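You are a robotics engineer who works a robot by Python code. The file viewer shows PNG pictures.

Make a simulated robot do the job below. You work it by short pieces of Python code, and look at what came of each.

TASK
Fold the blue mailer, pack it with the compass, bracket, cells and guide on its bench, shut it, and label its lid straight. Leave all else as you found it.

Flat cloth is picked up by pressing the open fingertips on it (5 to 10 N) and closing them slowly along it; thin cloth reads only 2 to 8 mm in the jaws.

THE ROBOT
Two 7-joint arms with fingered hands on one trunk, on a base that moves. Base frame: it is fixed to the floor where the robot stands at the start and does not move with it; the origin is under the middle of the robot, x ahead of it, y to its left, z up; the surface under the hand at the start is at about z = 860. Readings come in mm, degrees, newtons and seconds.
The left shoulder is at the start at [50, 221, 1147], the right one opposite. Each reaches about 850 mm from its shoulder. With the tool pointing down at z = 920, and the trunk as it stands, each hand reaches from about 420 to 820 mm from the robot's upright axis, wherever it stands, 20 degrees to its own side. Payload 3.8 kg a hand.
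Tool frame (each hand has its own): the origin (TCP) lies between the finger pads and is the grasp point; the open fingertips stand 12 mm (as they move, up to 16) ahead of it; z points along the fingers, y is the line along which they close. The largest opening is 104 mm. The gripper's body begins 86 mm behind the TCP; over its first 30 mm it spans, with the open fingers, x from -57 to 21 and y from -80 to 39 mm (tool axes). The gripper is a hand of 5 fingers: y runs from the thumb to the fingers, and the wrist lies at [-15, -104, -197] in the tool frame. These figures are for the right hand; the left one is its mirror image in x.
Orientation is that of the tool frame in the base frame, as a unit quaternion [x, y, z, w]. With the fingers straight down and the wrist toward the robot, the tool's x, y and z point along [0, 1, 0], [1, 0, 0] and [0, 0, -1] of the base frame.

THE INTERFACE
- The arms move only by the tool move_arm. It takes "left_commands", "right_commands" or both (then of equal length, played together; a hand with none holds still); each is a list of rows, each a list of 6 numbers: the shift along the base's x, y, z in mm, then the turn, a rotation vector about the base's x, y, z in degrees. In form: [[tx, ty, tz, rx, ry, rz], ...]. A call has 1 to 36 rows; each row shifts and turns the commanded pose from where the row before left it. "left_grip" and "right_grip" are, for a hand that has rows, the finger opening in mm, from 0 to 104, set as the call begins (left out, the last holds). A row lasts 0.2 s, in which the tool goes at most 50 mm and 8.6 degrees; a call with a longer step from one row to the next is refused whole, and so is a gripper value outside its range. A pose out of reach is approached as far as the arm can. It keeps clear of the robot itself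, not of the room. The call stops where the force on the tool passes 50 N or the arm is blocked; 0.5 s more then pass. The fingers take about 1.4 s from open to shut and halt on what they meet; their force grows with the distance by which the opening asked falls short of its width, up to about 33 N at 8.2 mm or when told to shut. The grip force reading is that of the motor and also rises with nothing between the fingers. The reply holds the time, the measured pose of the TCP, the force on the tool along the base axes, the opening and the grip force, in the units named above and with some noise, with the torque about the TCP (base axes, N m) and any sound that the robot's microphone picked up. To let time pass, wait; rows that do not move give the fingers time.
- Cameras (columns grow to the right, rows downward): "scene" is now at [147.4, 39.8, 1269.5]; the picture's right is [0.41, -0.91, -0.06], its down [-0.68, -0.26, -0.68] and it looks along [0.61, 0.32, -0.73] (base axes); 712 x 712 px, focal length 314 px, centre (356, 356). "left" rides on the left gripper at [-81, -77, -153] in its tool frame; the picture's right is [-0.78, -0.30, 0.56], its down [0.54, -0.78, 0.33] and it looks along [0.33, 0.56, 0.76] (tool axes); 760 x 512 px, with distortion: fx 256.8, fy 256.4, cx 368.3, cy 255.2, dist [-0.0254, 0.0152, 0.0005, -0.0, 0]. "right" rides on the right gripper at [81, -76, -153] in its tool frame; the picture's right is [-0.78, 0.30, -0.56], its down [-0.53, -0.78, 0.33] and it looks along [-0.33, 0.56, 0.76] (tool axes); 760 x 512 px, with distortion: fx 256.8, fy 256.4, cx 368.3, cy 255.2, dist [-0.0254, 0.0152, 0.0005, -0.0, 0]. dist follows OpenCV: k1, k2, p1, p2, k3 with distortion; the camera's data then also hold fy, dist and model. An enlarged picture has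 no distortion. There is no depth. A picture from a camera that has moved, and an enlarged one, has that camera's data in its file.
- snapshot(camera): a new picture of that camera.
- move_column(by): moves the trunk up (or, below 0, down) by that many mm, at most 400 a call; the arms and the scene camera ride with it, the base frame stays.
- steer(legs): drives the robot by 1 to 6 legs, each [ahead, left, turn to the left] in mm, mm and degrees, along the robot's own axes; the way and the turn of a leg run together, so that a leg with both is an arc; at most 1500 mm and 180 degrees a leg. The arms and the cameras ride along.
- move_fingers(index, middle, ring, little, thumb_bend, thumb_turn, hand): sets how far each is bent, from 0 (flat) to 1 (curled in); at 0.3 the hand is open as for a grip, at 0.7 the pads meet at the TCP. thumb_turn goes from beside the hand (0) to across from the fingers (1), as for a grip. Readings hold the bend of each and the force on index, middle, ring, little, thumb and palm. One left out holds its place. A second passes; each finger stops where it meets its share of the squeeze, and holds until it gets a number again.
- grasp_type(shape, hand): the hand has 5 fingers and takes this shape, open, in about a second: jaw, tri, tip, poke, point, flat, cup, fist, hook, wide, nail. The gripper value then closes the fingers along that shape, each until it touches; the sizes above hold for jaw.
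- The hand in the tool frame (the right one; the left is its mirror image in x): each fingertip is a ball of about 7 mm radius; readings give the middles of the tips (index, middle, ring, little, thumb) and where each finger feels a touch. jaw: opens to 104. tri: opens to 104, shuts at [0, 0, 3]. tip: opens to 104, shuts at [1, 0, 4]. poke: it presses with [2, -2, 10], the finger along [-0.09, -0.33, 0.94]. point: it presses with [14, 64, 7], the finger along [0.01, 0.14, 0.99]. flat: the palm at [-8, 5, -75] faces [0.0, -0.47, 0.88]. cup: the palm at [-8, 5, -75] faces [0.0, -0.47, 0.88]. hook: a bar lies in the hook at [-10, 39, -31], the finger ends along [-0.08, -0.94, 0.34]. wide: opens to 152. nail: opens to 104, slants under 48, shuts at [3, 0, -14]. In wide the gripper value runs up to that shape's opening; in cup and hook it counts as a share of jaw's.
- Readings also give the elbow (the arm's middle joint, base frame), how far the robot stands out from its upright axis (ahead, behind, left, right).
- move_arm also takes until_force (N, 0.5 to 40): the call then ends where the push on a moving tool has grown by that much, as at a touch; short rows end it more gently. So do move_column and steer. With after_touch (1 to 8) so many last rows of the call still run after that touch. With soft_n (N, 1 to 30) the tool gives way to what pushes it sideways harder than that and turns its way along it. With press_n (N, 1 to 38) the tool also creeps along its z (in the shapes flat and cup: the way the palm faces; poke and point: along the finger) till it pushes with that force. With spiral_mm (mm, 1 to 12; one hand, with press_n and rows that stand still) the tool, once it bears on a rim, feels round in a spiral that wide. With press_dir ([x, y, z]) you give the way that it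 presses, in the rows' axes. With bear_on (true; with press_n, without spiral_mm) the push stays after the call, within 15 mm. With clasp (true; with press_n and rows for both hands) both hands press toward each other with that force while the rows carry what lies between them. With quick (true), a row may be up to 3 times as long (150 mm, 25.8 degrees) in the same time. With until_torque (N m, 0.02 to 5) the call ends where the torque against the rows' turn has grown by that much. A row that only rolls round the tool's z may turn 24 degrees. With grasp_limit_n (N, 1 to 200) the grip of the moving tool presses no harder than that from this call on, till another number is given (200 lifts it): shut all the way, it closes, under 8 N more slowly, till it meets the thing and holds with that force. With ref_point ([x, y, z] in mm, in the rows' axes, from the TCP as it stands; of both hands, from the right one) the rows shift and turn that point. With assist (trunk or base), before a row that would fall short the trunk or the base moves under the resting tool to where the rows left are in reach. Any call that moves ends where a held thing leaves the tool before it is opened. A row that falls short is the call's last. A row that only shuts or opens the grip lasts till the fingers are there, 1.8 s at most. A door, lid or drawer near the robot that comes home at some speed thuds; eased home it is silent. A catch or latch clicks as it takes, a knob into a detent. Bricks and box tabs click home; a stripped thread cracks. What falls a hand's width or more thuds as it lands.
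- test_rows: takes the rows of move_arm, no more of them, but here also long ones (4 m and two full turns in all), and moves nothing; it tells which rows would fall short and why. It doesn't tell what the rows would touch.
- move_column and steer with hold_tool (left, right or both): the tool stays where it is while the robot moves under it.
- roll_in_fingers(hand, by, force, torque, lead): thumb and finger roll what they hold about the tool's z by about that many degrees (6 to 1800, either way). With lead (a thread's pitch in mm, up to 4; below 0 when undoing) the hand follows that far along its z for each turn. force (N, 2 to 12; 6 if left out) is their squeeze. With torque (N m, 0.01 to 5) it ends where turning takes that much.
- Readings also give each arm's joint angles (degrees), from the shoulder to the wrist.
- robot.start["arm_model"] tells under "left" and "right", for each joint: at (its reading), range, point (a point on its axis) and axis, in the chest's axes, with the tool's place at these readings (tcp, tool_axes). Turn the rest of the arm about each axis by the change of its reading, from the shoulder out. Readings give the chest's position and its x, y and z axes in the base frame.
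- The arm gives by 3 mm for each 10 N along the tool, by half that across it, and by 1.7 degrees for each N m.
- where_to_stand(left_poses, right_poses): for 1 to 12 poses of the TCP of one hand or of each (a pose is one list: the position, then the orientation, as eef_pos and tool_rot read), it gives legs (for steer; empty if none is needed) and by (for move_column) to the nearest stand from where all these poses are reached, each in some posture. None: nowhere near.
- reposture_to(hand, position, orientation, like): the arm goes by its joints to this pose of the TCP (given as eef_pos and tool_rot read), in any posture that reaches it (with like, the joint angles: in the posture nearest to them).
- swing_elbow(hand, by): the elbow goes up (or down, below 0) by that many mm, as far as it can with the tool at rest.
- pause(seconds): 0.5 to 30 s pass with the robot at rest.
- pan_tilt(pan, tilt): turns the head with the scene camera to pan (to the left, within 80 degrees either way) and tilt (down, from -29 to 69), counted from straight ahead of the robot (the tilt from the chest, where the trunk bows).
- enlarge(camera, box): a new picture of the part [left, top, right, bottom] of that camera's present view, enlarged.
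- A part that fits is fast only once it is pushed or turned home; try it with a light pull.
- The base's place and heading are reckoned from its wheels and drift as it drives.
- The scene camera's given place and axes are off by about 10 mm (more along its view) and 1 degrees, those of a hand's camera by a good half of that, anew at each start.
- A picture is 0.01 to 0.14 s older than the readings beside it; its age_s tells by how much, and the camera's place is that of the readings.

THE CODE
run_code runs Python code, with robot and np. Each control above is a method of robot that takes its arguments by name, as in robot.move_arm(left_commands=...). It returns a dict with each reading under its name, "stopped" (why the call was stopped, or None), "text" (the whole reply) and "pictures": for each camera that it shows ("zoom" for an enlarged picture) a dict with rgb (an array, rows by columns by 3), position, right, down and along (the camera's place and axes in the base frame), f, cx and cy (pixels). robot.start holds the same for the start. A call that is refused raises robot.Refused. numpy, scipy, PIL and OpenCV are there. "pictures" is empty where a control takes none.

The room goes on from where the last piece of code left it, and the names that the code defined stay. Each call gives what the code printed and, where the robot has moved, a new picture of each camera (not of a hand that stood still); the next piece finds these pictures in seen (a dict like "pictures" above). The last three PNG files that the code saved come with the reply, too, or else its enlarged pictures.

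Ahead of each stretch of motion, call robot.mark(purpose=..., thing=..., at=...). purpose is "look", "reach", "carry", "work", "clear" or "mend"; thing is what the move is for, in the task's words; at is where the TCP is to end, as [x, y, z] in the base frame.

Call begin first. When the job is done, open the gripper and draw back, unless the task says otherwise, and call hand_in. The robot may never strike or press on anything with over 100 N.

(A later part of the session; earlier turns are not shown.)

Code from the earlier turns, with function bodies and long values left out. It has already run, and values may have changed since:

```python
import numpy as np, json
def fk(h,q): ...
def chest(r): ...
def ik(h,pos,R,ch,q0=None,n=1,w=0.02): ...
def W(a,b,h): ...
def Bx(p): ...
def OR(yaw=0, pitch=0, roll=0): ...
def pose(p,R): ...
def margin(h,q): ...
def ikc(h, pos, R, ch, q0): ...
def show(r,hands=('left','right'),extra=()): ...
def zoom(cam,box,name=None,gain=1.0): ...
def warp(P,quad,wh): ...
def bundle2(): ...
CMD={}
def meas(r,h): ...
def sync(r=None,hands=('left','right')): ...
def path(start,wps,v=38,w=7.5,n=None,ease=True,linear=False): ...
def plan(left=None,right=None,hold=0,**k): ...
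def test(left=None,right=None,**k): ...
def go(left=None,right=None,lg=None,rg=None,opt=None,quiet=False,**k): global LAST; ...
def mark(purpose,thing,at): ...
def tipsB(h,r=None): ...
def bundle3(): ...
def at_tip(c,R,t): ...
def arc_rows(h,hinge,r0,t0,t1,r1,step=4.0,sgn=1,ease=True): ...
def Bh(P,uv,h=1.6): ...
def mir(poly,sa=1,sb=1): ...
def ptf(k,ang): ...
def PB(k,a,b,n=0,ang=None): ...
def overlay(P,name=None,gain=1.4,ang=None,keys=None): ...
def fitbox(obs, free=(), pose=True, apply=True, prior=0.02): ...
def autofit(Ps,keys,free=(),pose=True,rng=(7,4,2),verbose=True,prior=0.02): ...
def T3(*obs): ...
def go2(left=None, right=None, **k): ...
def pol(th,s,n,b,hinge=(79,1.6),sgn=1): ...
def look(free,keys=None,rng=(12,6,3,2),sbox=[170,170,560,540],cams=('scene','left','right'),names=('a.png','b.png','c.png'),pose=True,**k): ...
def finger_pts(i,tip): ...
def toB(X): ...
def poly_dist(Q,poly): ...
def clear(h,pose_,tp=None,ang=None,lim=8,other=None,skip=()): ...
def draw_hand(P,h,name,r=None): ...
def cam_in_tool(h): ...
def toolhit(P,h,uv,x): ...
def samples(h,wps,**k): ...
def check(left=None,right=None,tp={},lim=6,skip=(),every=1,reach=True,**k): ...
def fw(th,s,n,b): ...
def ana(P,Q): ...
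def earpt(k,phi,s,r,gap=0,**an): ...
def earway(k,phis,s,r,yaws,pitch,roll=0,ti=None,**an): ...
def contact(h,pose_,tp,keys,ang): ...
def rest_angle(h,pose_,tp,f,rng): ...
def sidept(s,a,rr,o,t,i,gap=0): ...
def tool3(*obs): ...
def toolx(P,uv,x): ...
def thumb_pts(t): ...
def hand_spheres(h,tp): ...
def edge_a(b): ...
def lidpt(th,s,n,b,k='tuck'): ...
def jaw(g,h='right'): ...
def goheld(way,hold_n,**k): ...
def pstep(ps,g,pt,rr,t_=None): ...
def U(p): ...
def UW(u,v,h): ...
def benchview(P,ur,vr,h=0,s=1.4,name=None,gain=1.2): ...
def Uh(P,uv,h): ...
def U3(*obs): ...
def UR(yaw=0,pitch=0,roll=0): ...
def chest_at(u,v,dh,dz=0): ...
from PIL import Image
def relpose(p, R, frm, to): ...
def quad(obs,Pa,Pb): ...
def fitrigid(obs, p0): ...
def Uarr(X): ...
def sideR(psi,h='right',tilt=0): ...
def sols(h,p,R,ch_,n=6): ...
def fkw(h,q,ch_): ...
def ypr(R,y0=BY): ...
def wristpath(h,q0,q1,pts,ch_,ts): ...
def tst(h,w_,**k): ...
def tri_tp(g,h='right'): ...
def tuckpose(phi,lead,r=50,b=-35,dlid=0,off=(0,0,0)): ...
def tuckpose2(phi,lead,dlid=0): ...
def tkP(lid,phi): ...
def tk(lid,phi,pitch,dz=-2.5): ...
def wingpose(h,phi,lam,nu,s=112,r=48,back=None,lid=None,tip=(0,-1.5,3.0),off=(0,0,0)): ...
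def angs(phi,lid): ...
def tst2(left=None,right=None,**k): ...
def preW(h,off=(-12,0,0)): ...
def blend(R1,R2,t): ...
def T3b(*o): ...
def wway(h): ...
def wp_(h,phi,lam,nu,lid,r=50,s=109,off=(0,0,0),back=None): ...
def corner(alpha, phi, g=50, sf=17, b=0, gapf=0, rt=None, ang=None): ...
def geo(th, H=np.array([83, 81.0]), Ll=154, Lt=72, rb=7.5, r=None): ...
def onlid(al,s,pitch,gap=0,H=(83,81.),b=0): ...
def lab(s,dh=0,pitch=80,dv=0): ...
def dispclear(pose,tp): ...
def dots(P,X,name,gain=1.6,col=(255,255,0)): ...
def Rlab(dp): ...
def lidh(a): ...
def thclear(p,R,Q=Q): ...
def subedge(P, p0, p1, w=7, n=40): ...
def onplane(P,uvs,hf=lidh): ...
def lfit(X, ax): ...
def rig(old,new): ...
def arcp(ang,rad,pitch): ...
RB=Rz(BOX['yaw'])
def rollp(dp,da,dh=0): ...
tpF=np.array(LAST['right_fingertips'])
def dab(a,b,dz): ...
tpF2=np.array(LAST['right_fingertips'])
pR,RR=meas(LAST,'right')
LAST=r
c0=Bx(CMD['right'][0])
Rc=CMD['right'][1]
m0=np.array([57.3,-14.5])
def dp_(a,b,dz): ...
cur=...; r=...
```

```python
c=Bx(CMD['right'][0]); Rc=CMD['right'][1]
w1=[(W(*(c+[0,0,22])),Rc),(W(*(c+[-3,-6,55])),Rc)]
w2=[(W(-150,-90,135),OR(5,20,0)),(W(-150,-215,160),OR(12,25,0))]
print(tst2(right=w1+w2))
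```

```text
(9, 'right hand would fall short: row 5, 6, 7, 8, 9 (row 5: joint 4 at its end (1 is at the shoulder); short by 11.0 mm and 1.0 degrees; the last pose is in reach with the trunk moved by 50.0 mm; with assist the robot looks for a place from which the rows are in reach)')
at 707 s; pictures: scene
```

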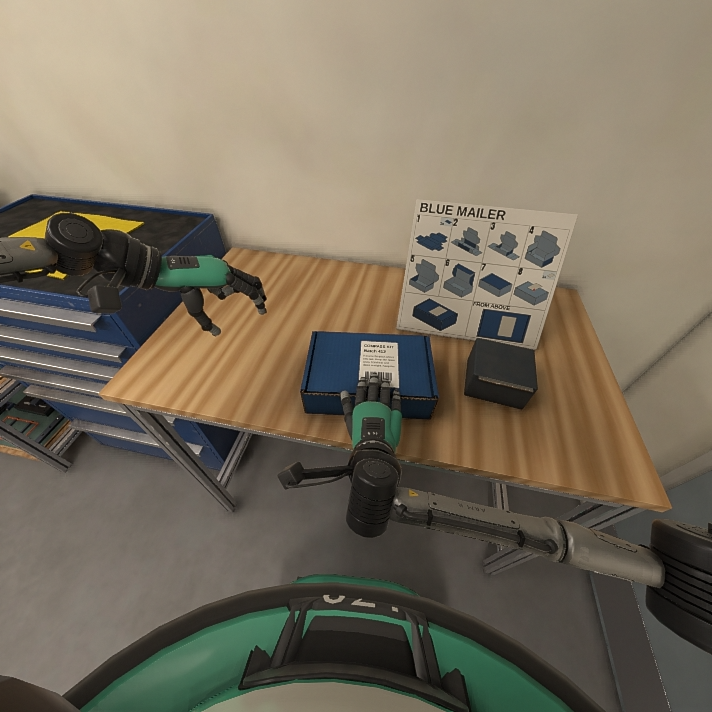

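```python
for end in [[(W(-125,-110,110),OR(8,26,0)),(W(-120,-250,120),OR(15,36,0))],[(W(-120,-110,115),OR(12,26,0)),(W(-110,-260,135),OR(30,36,0))],[(W(-110,-110,120),OR(15,26,0)),(W(-90,-260,145),OR(35,36,0))]]:
    print(tst2(right=w1+end),np.round(toB(end[-1][0]+tpF2@end[-1][1].T)).tolist(),U(end[-1][0]))
```

```text
(9, 'OK') [[-62.0, -222.0, 196.0], [-45.0, -240.0, 198.0], [-49.0, -264.0, 197.0], [-68.0, -293.0, 194.0], [-113.0, -206.0, 191.0]] [  56.4 -402.6  120. ]
(10, 'OK') [[-61.0, -218.0, 211.0], [-40.0, -231.0, 213.0], [-37.0, -255.0, 212.0], [-48.0, -288.0, 209.0], [-114.0, -215.0, 206.0]] [  67.8 -410.9  135. ]
(10, 'OK') [[-45.0, -214.0, 221.0], [-23.0, -225.0, 223.0], [-18.0, -249.0, 222.0], [-26.0, -282.0, 219.0], [-98.0, -216.0, 216.0]] [  87.6 -407.8  145. ]
at 707 s; pictures: scene
```

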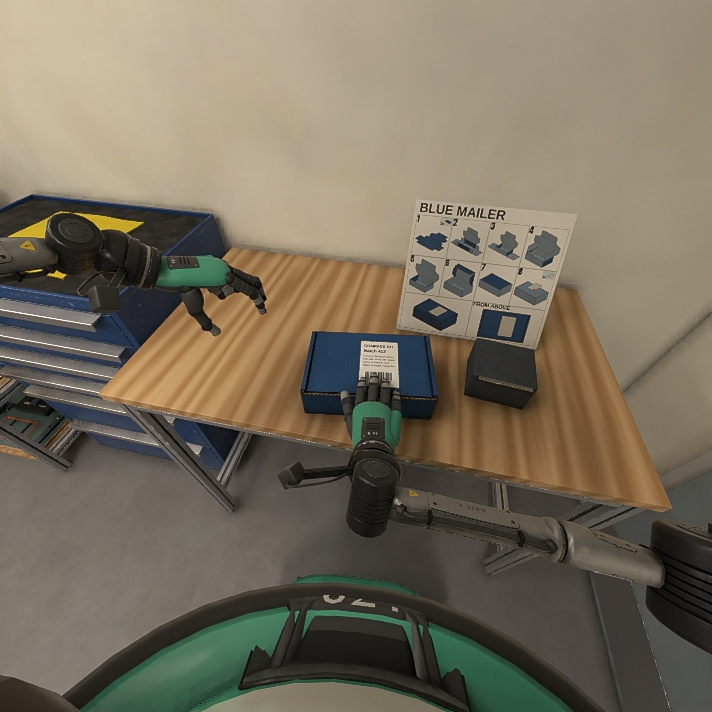

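```python
w=w1+[(W(-125,-110,110),OR(8,26,0)),(W(-120,-250,120),OR(15,36,0))]
mark('clear','label',w[-1][0])
r=go2(right=w,rg=104,n=11,hold=1)
Zs=zoom('scene',[292,310,446,440],'zs.png',1.3)
ZL=zoom('left',[400,110,540,230],'zL.png',1.4)
Zs3=zoom('scene',[350,332,412,394],'zs3.png',1.1)
```

```text
t 710.1 stopped None 
left box [ -7.2 231.  190.7] ypr [-60.5  15.    0.1] F [ 0.3 -0.1 -0.1] gap 70.8 ff [0.1, 0.1, 0.0, 0.0, 0.1, 0.0] q [105, 74, -118, 102, -46, 35, 122]
right box [-120.  -249.3  122.3] ypr [15.6 35.8 -0.4] F [ 0.4 -0.3 -0.5] gap 0.0 ff [0.0, 0.0, 0.0, 0.0, 0.0, 0.0] q [26, 93, -73, 134, -55, -36, 125]
  | right joints allow a turn about the tool's z of: [130.0, -30.0]
at 710 s; pictures: scene, right, zs.png, zL.png, zs3.png
```

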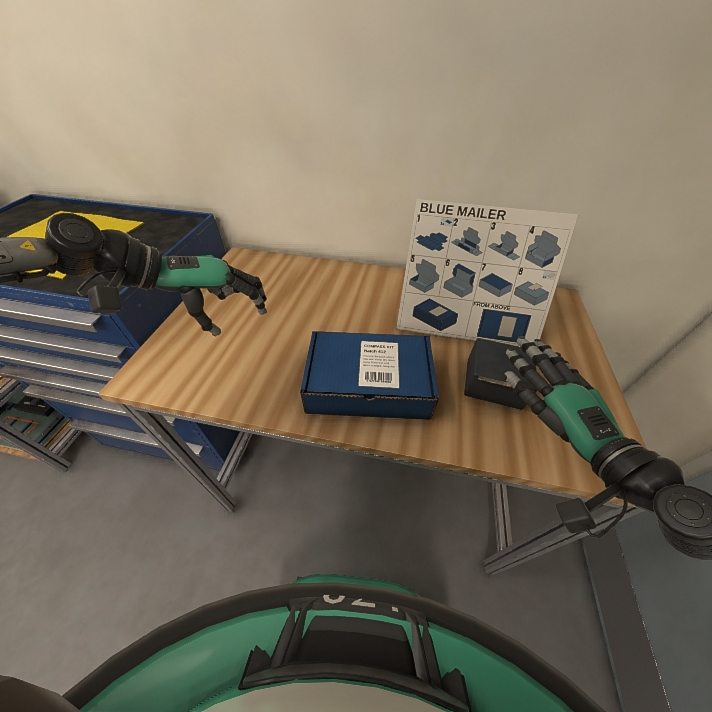

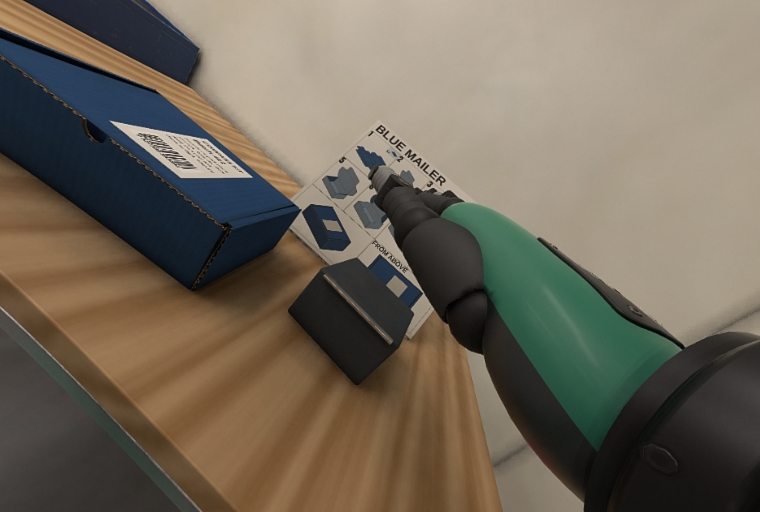

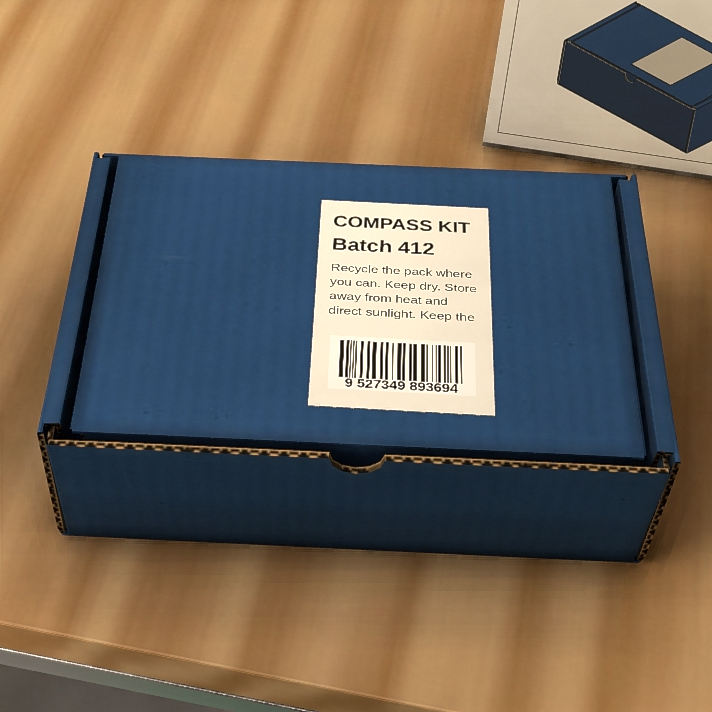

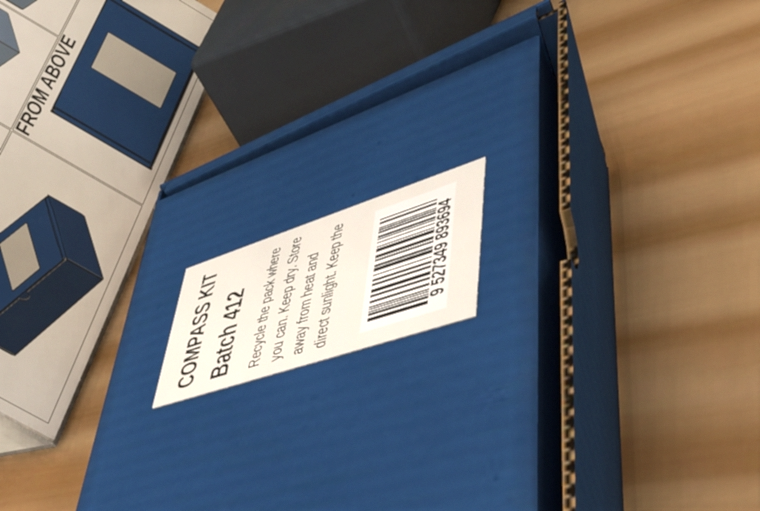

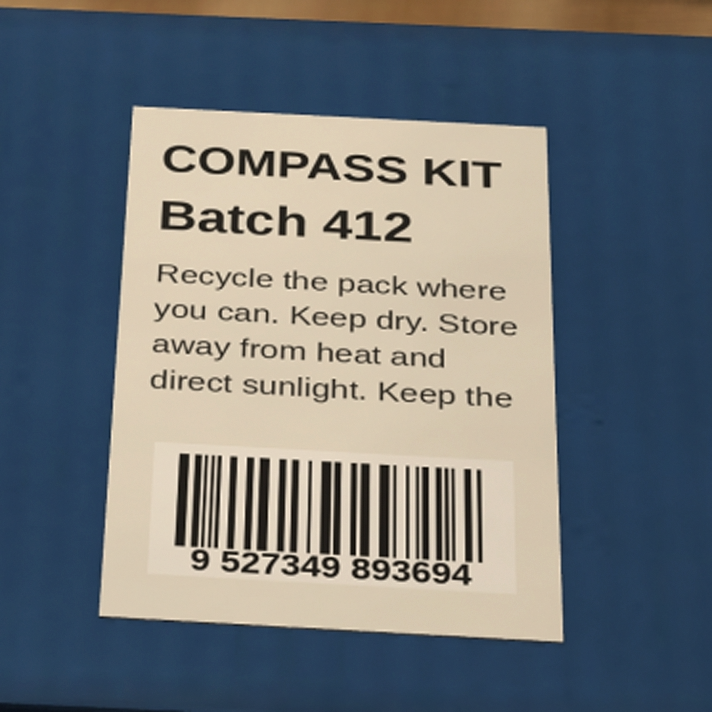

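```python
r=robot.pause(seconds=3); LAST=r; print(r['right_bend'],r['right_finger_gap'],r['right_fingertips'],r['left_bend'],r.get('sound'))
Zs=zoom('scene',[292,310,446,440],'zs.png',1.3)
E={'hinge':(subedge(Zs,(125,156.5),(605,176)),1),'crease':(subedge(Zs,(85,432),(630,457.5),w=4),1),'lid left':(subedge(Zs,(117,165),(73,425),w=3),0),'lid right':(subedge(Zs,(612,185),(645,450),w=3),0),
   'far':(subedge(Zs,(326,200),(484,207.5)),1),'near':(subedge(Zs,(313,405.5),(491,415.5)),1),'left':(subedge(Zs,(321,205),(308,400)),0),'right':(subedge(Zs,(489,213),(495.5,410)),0)}
for k,(uv,ax) in E.items(): print(k,lfit(onplane(Zs,uv),ax))
ZR=zoom('right',[60,70,320,300],'zr.png',1.7)
S=robot.snapshot(camera='scene')['pictures']['scene']
Image.fromarray(np.hstack([robot.start['pictures']['scene']['rgb'],S['rgb']])).save('cmp.png')
```

```text
[0.01, 0.0, 0.0, 0.0, 0.7, 0.0] 0.0 [[11.1, 93.4, -20.9], [-10.7, 106.1, -20.2], [-32.3, 97.8, -24.3], [-55.1, 76.5, -36.4], [40.8, 56.8, -46.5]] [0.43, 0.43, 0.95, 0.96, 0.42, 0.99] None
hinge (array([83.9, -1.8]), np.float64(0.11))
crease (array([-72.6,  -1.7]), np.float64(0.07))
lid left (array([ -0.1, 113.8]), np.float64(0.09))
lid right (array([   0.7, -116.6]), np.float64(0.02))
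far (array([ 59.5, -20.7]), np.float64(-0.61))
near (array([-55.2, -19.5]), np.float64(-0.61))
left (array([ 0.3, 18.3]), np.float64(-0.62))
right (array([ -0.3, -58. ]), np.float64(-0.67))
at 713 s; pictures: scene, zs.png, zr.png, cmp.png
```

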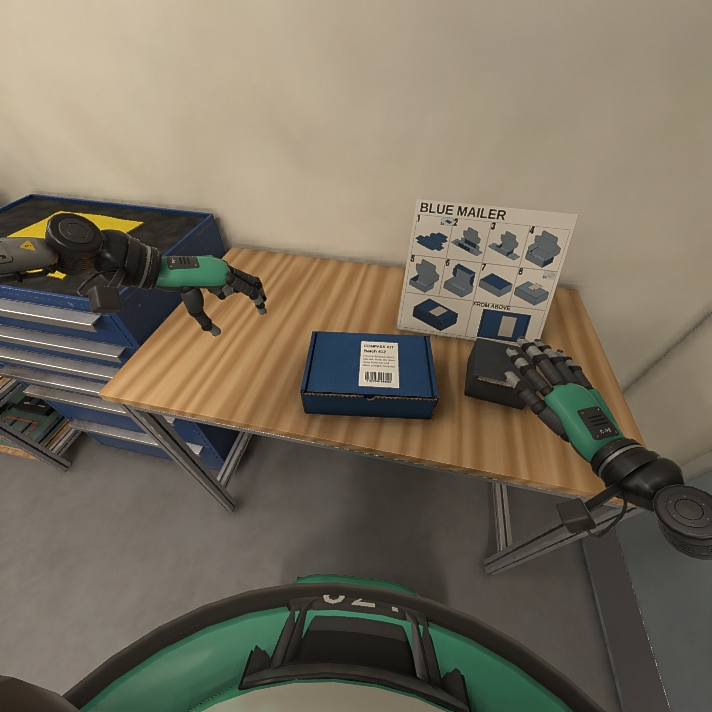

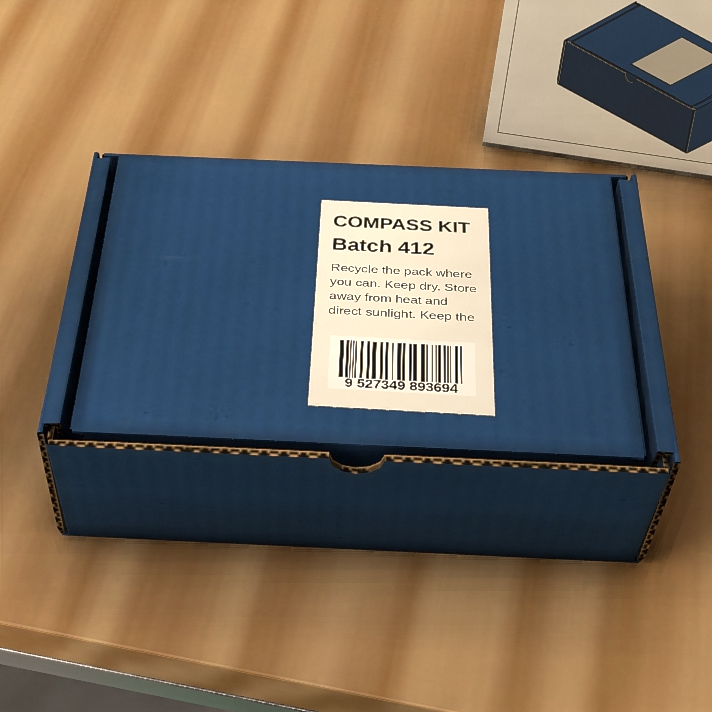

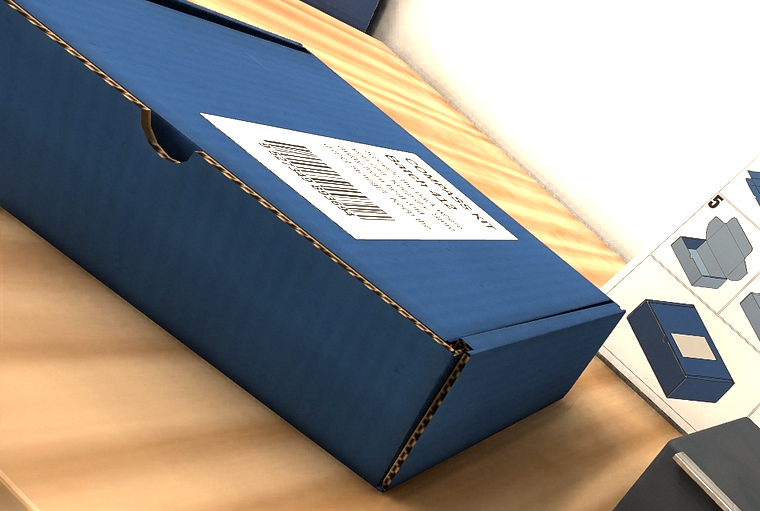

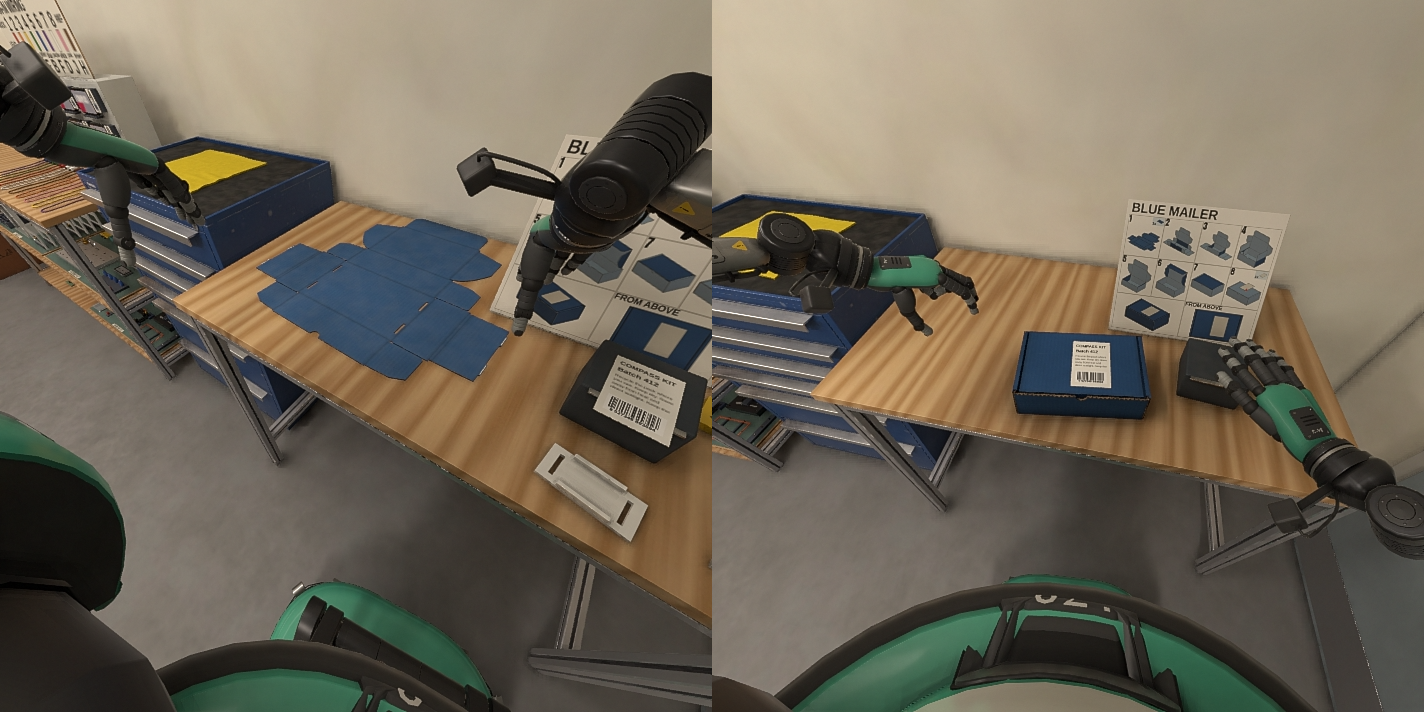

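Request:
hand_in()

```text
Handed in.
```

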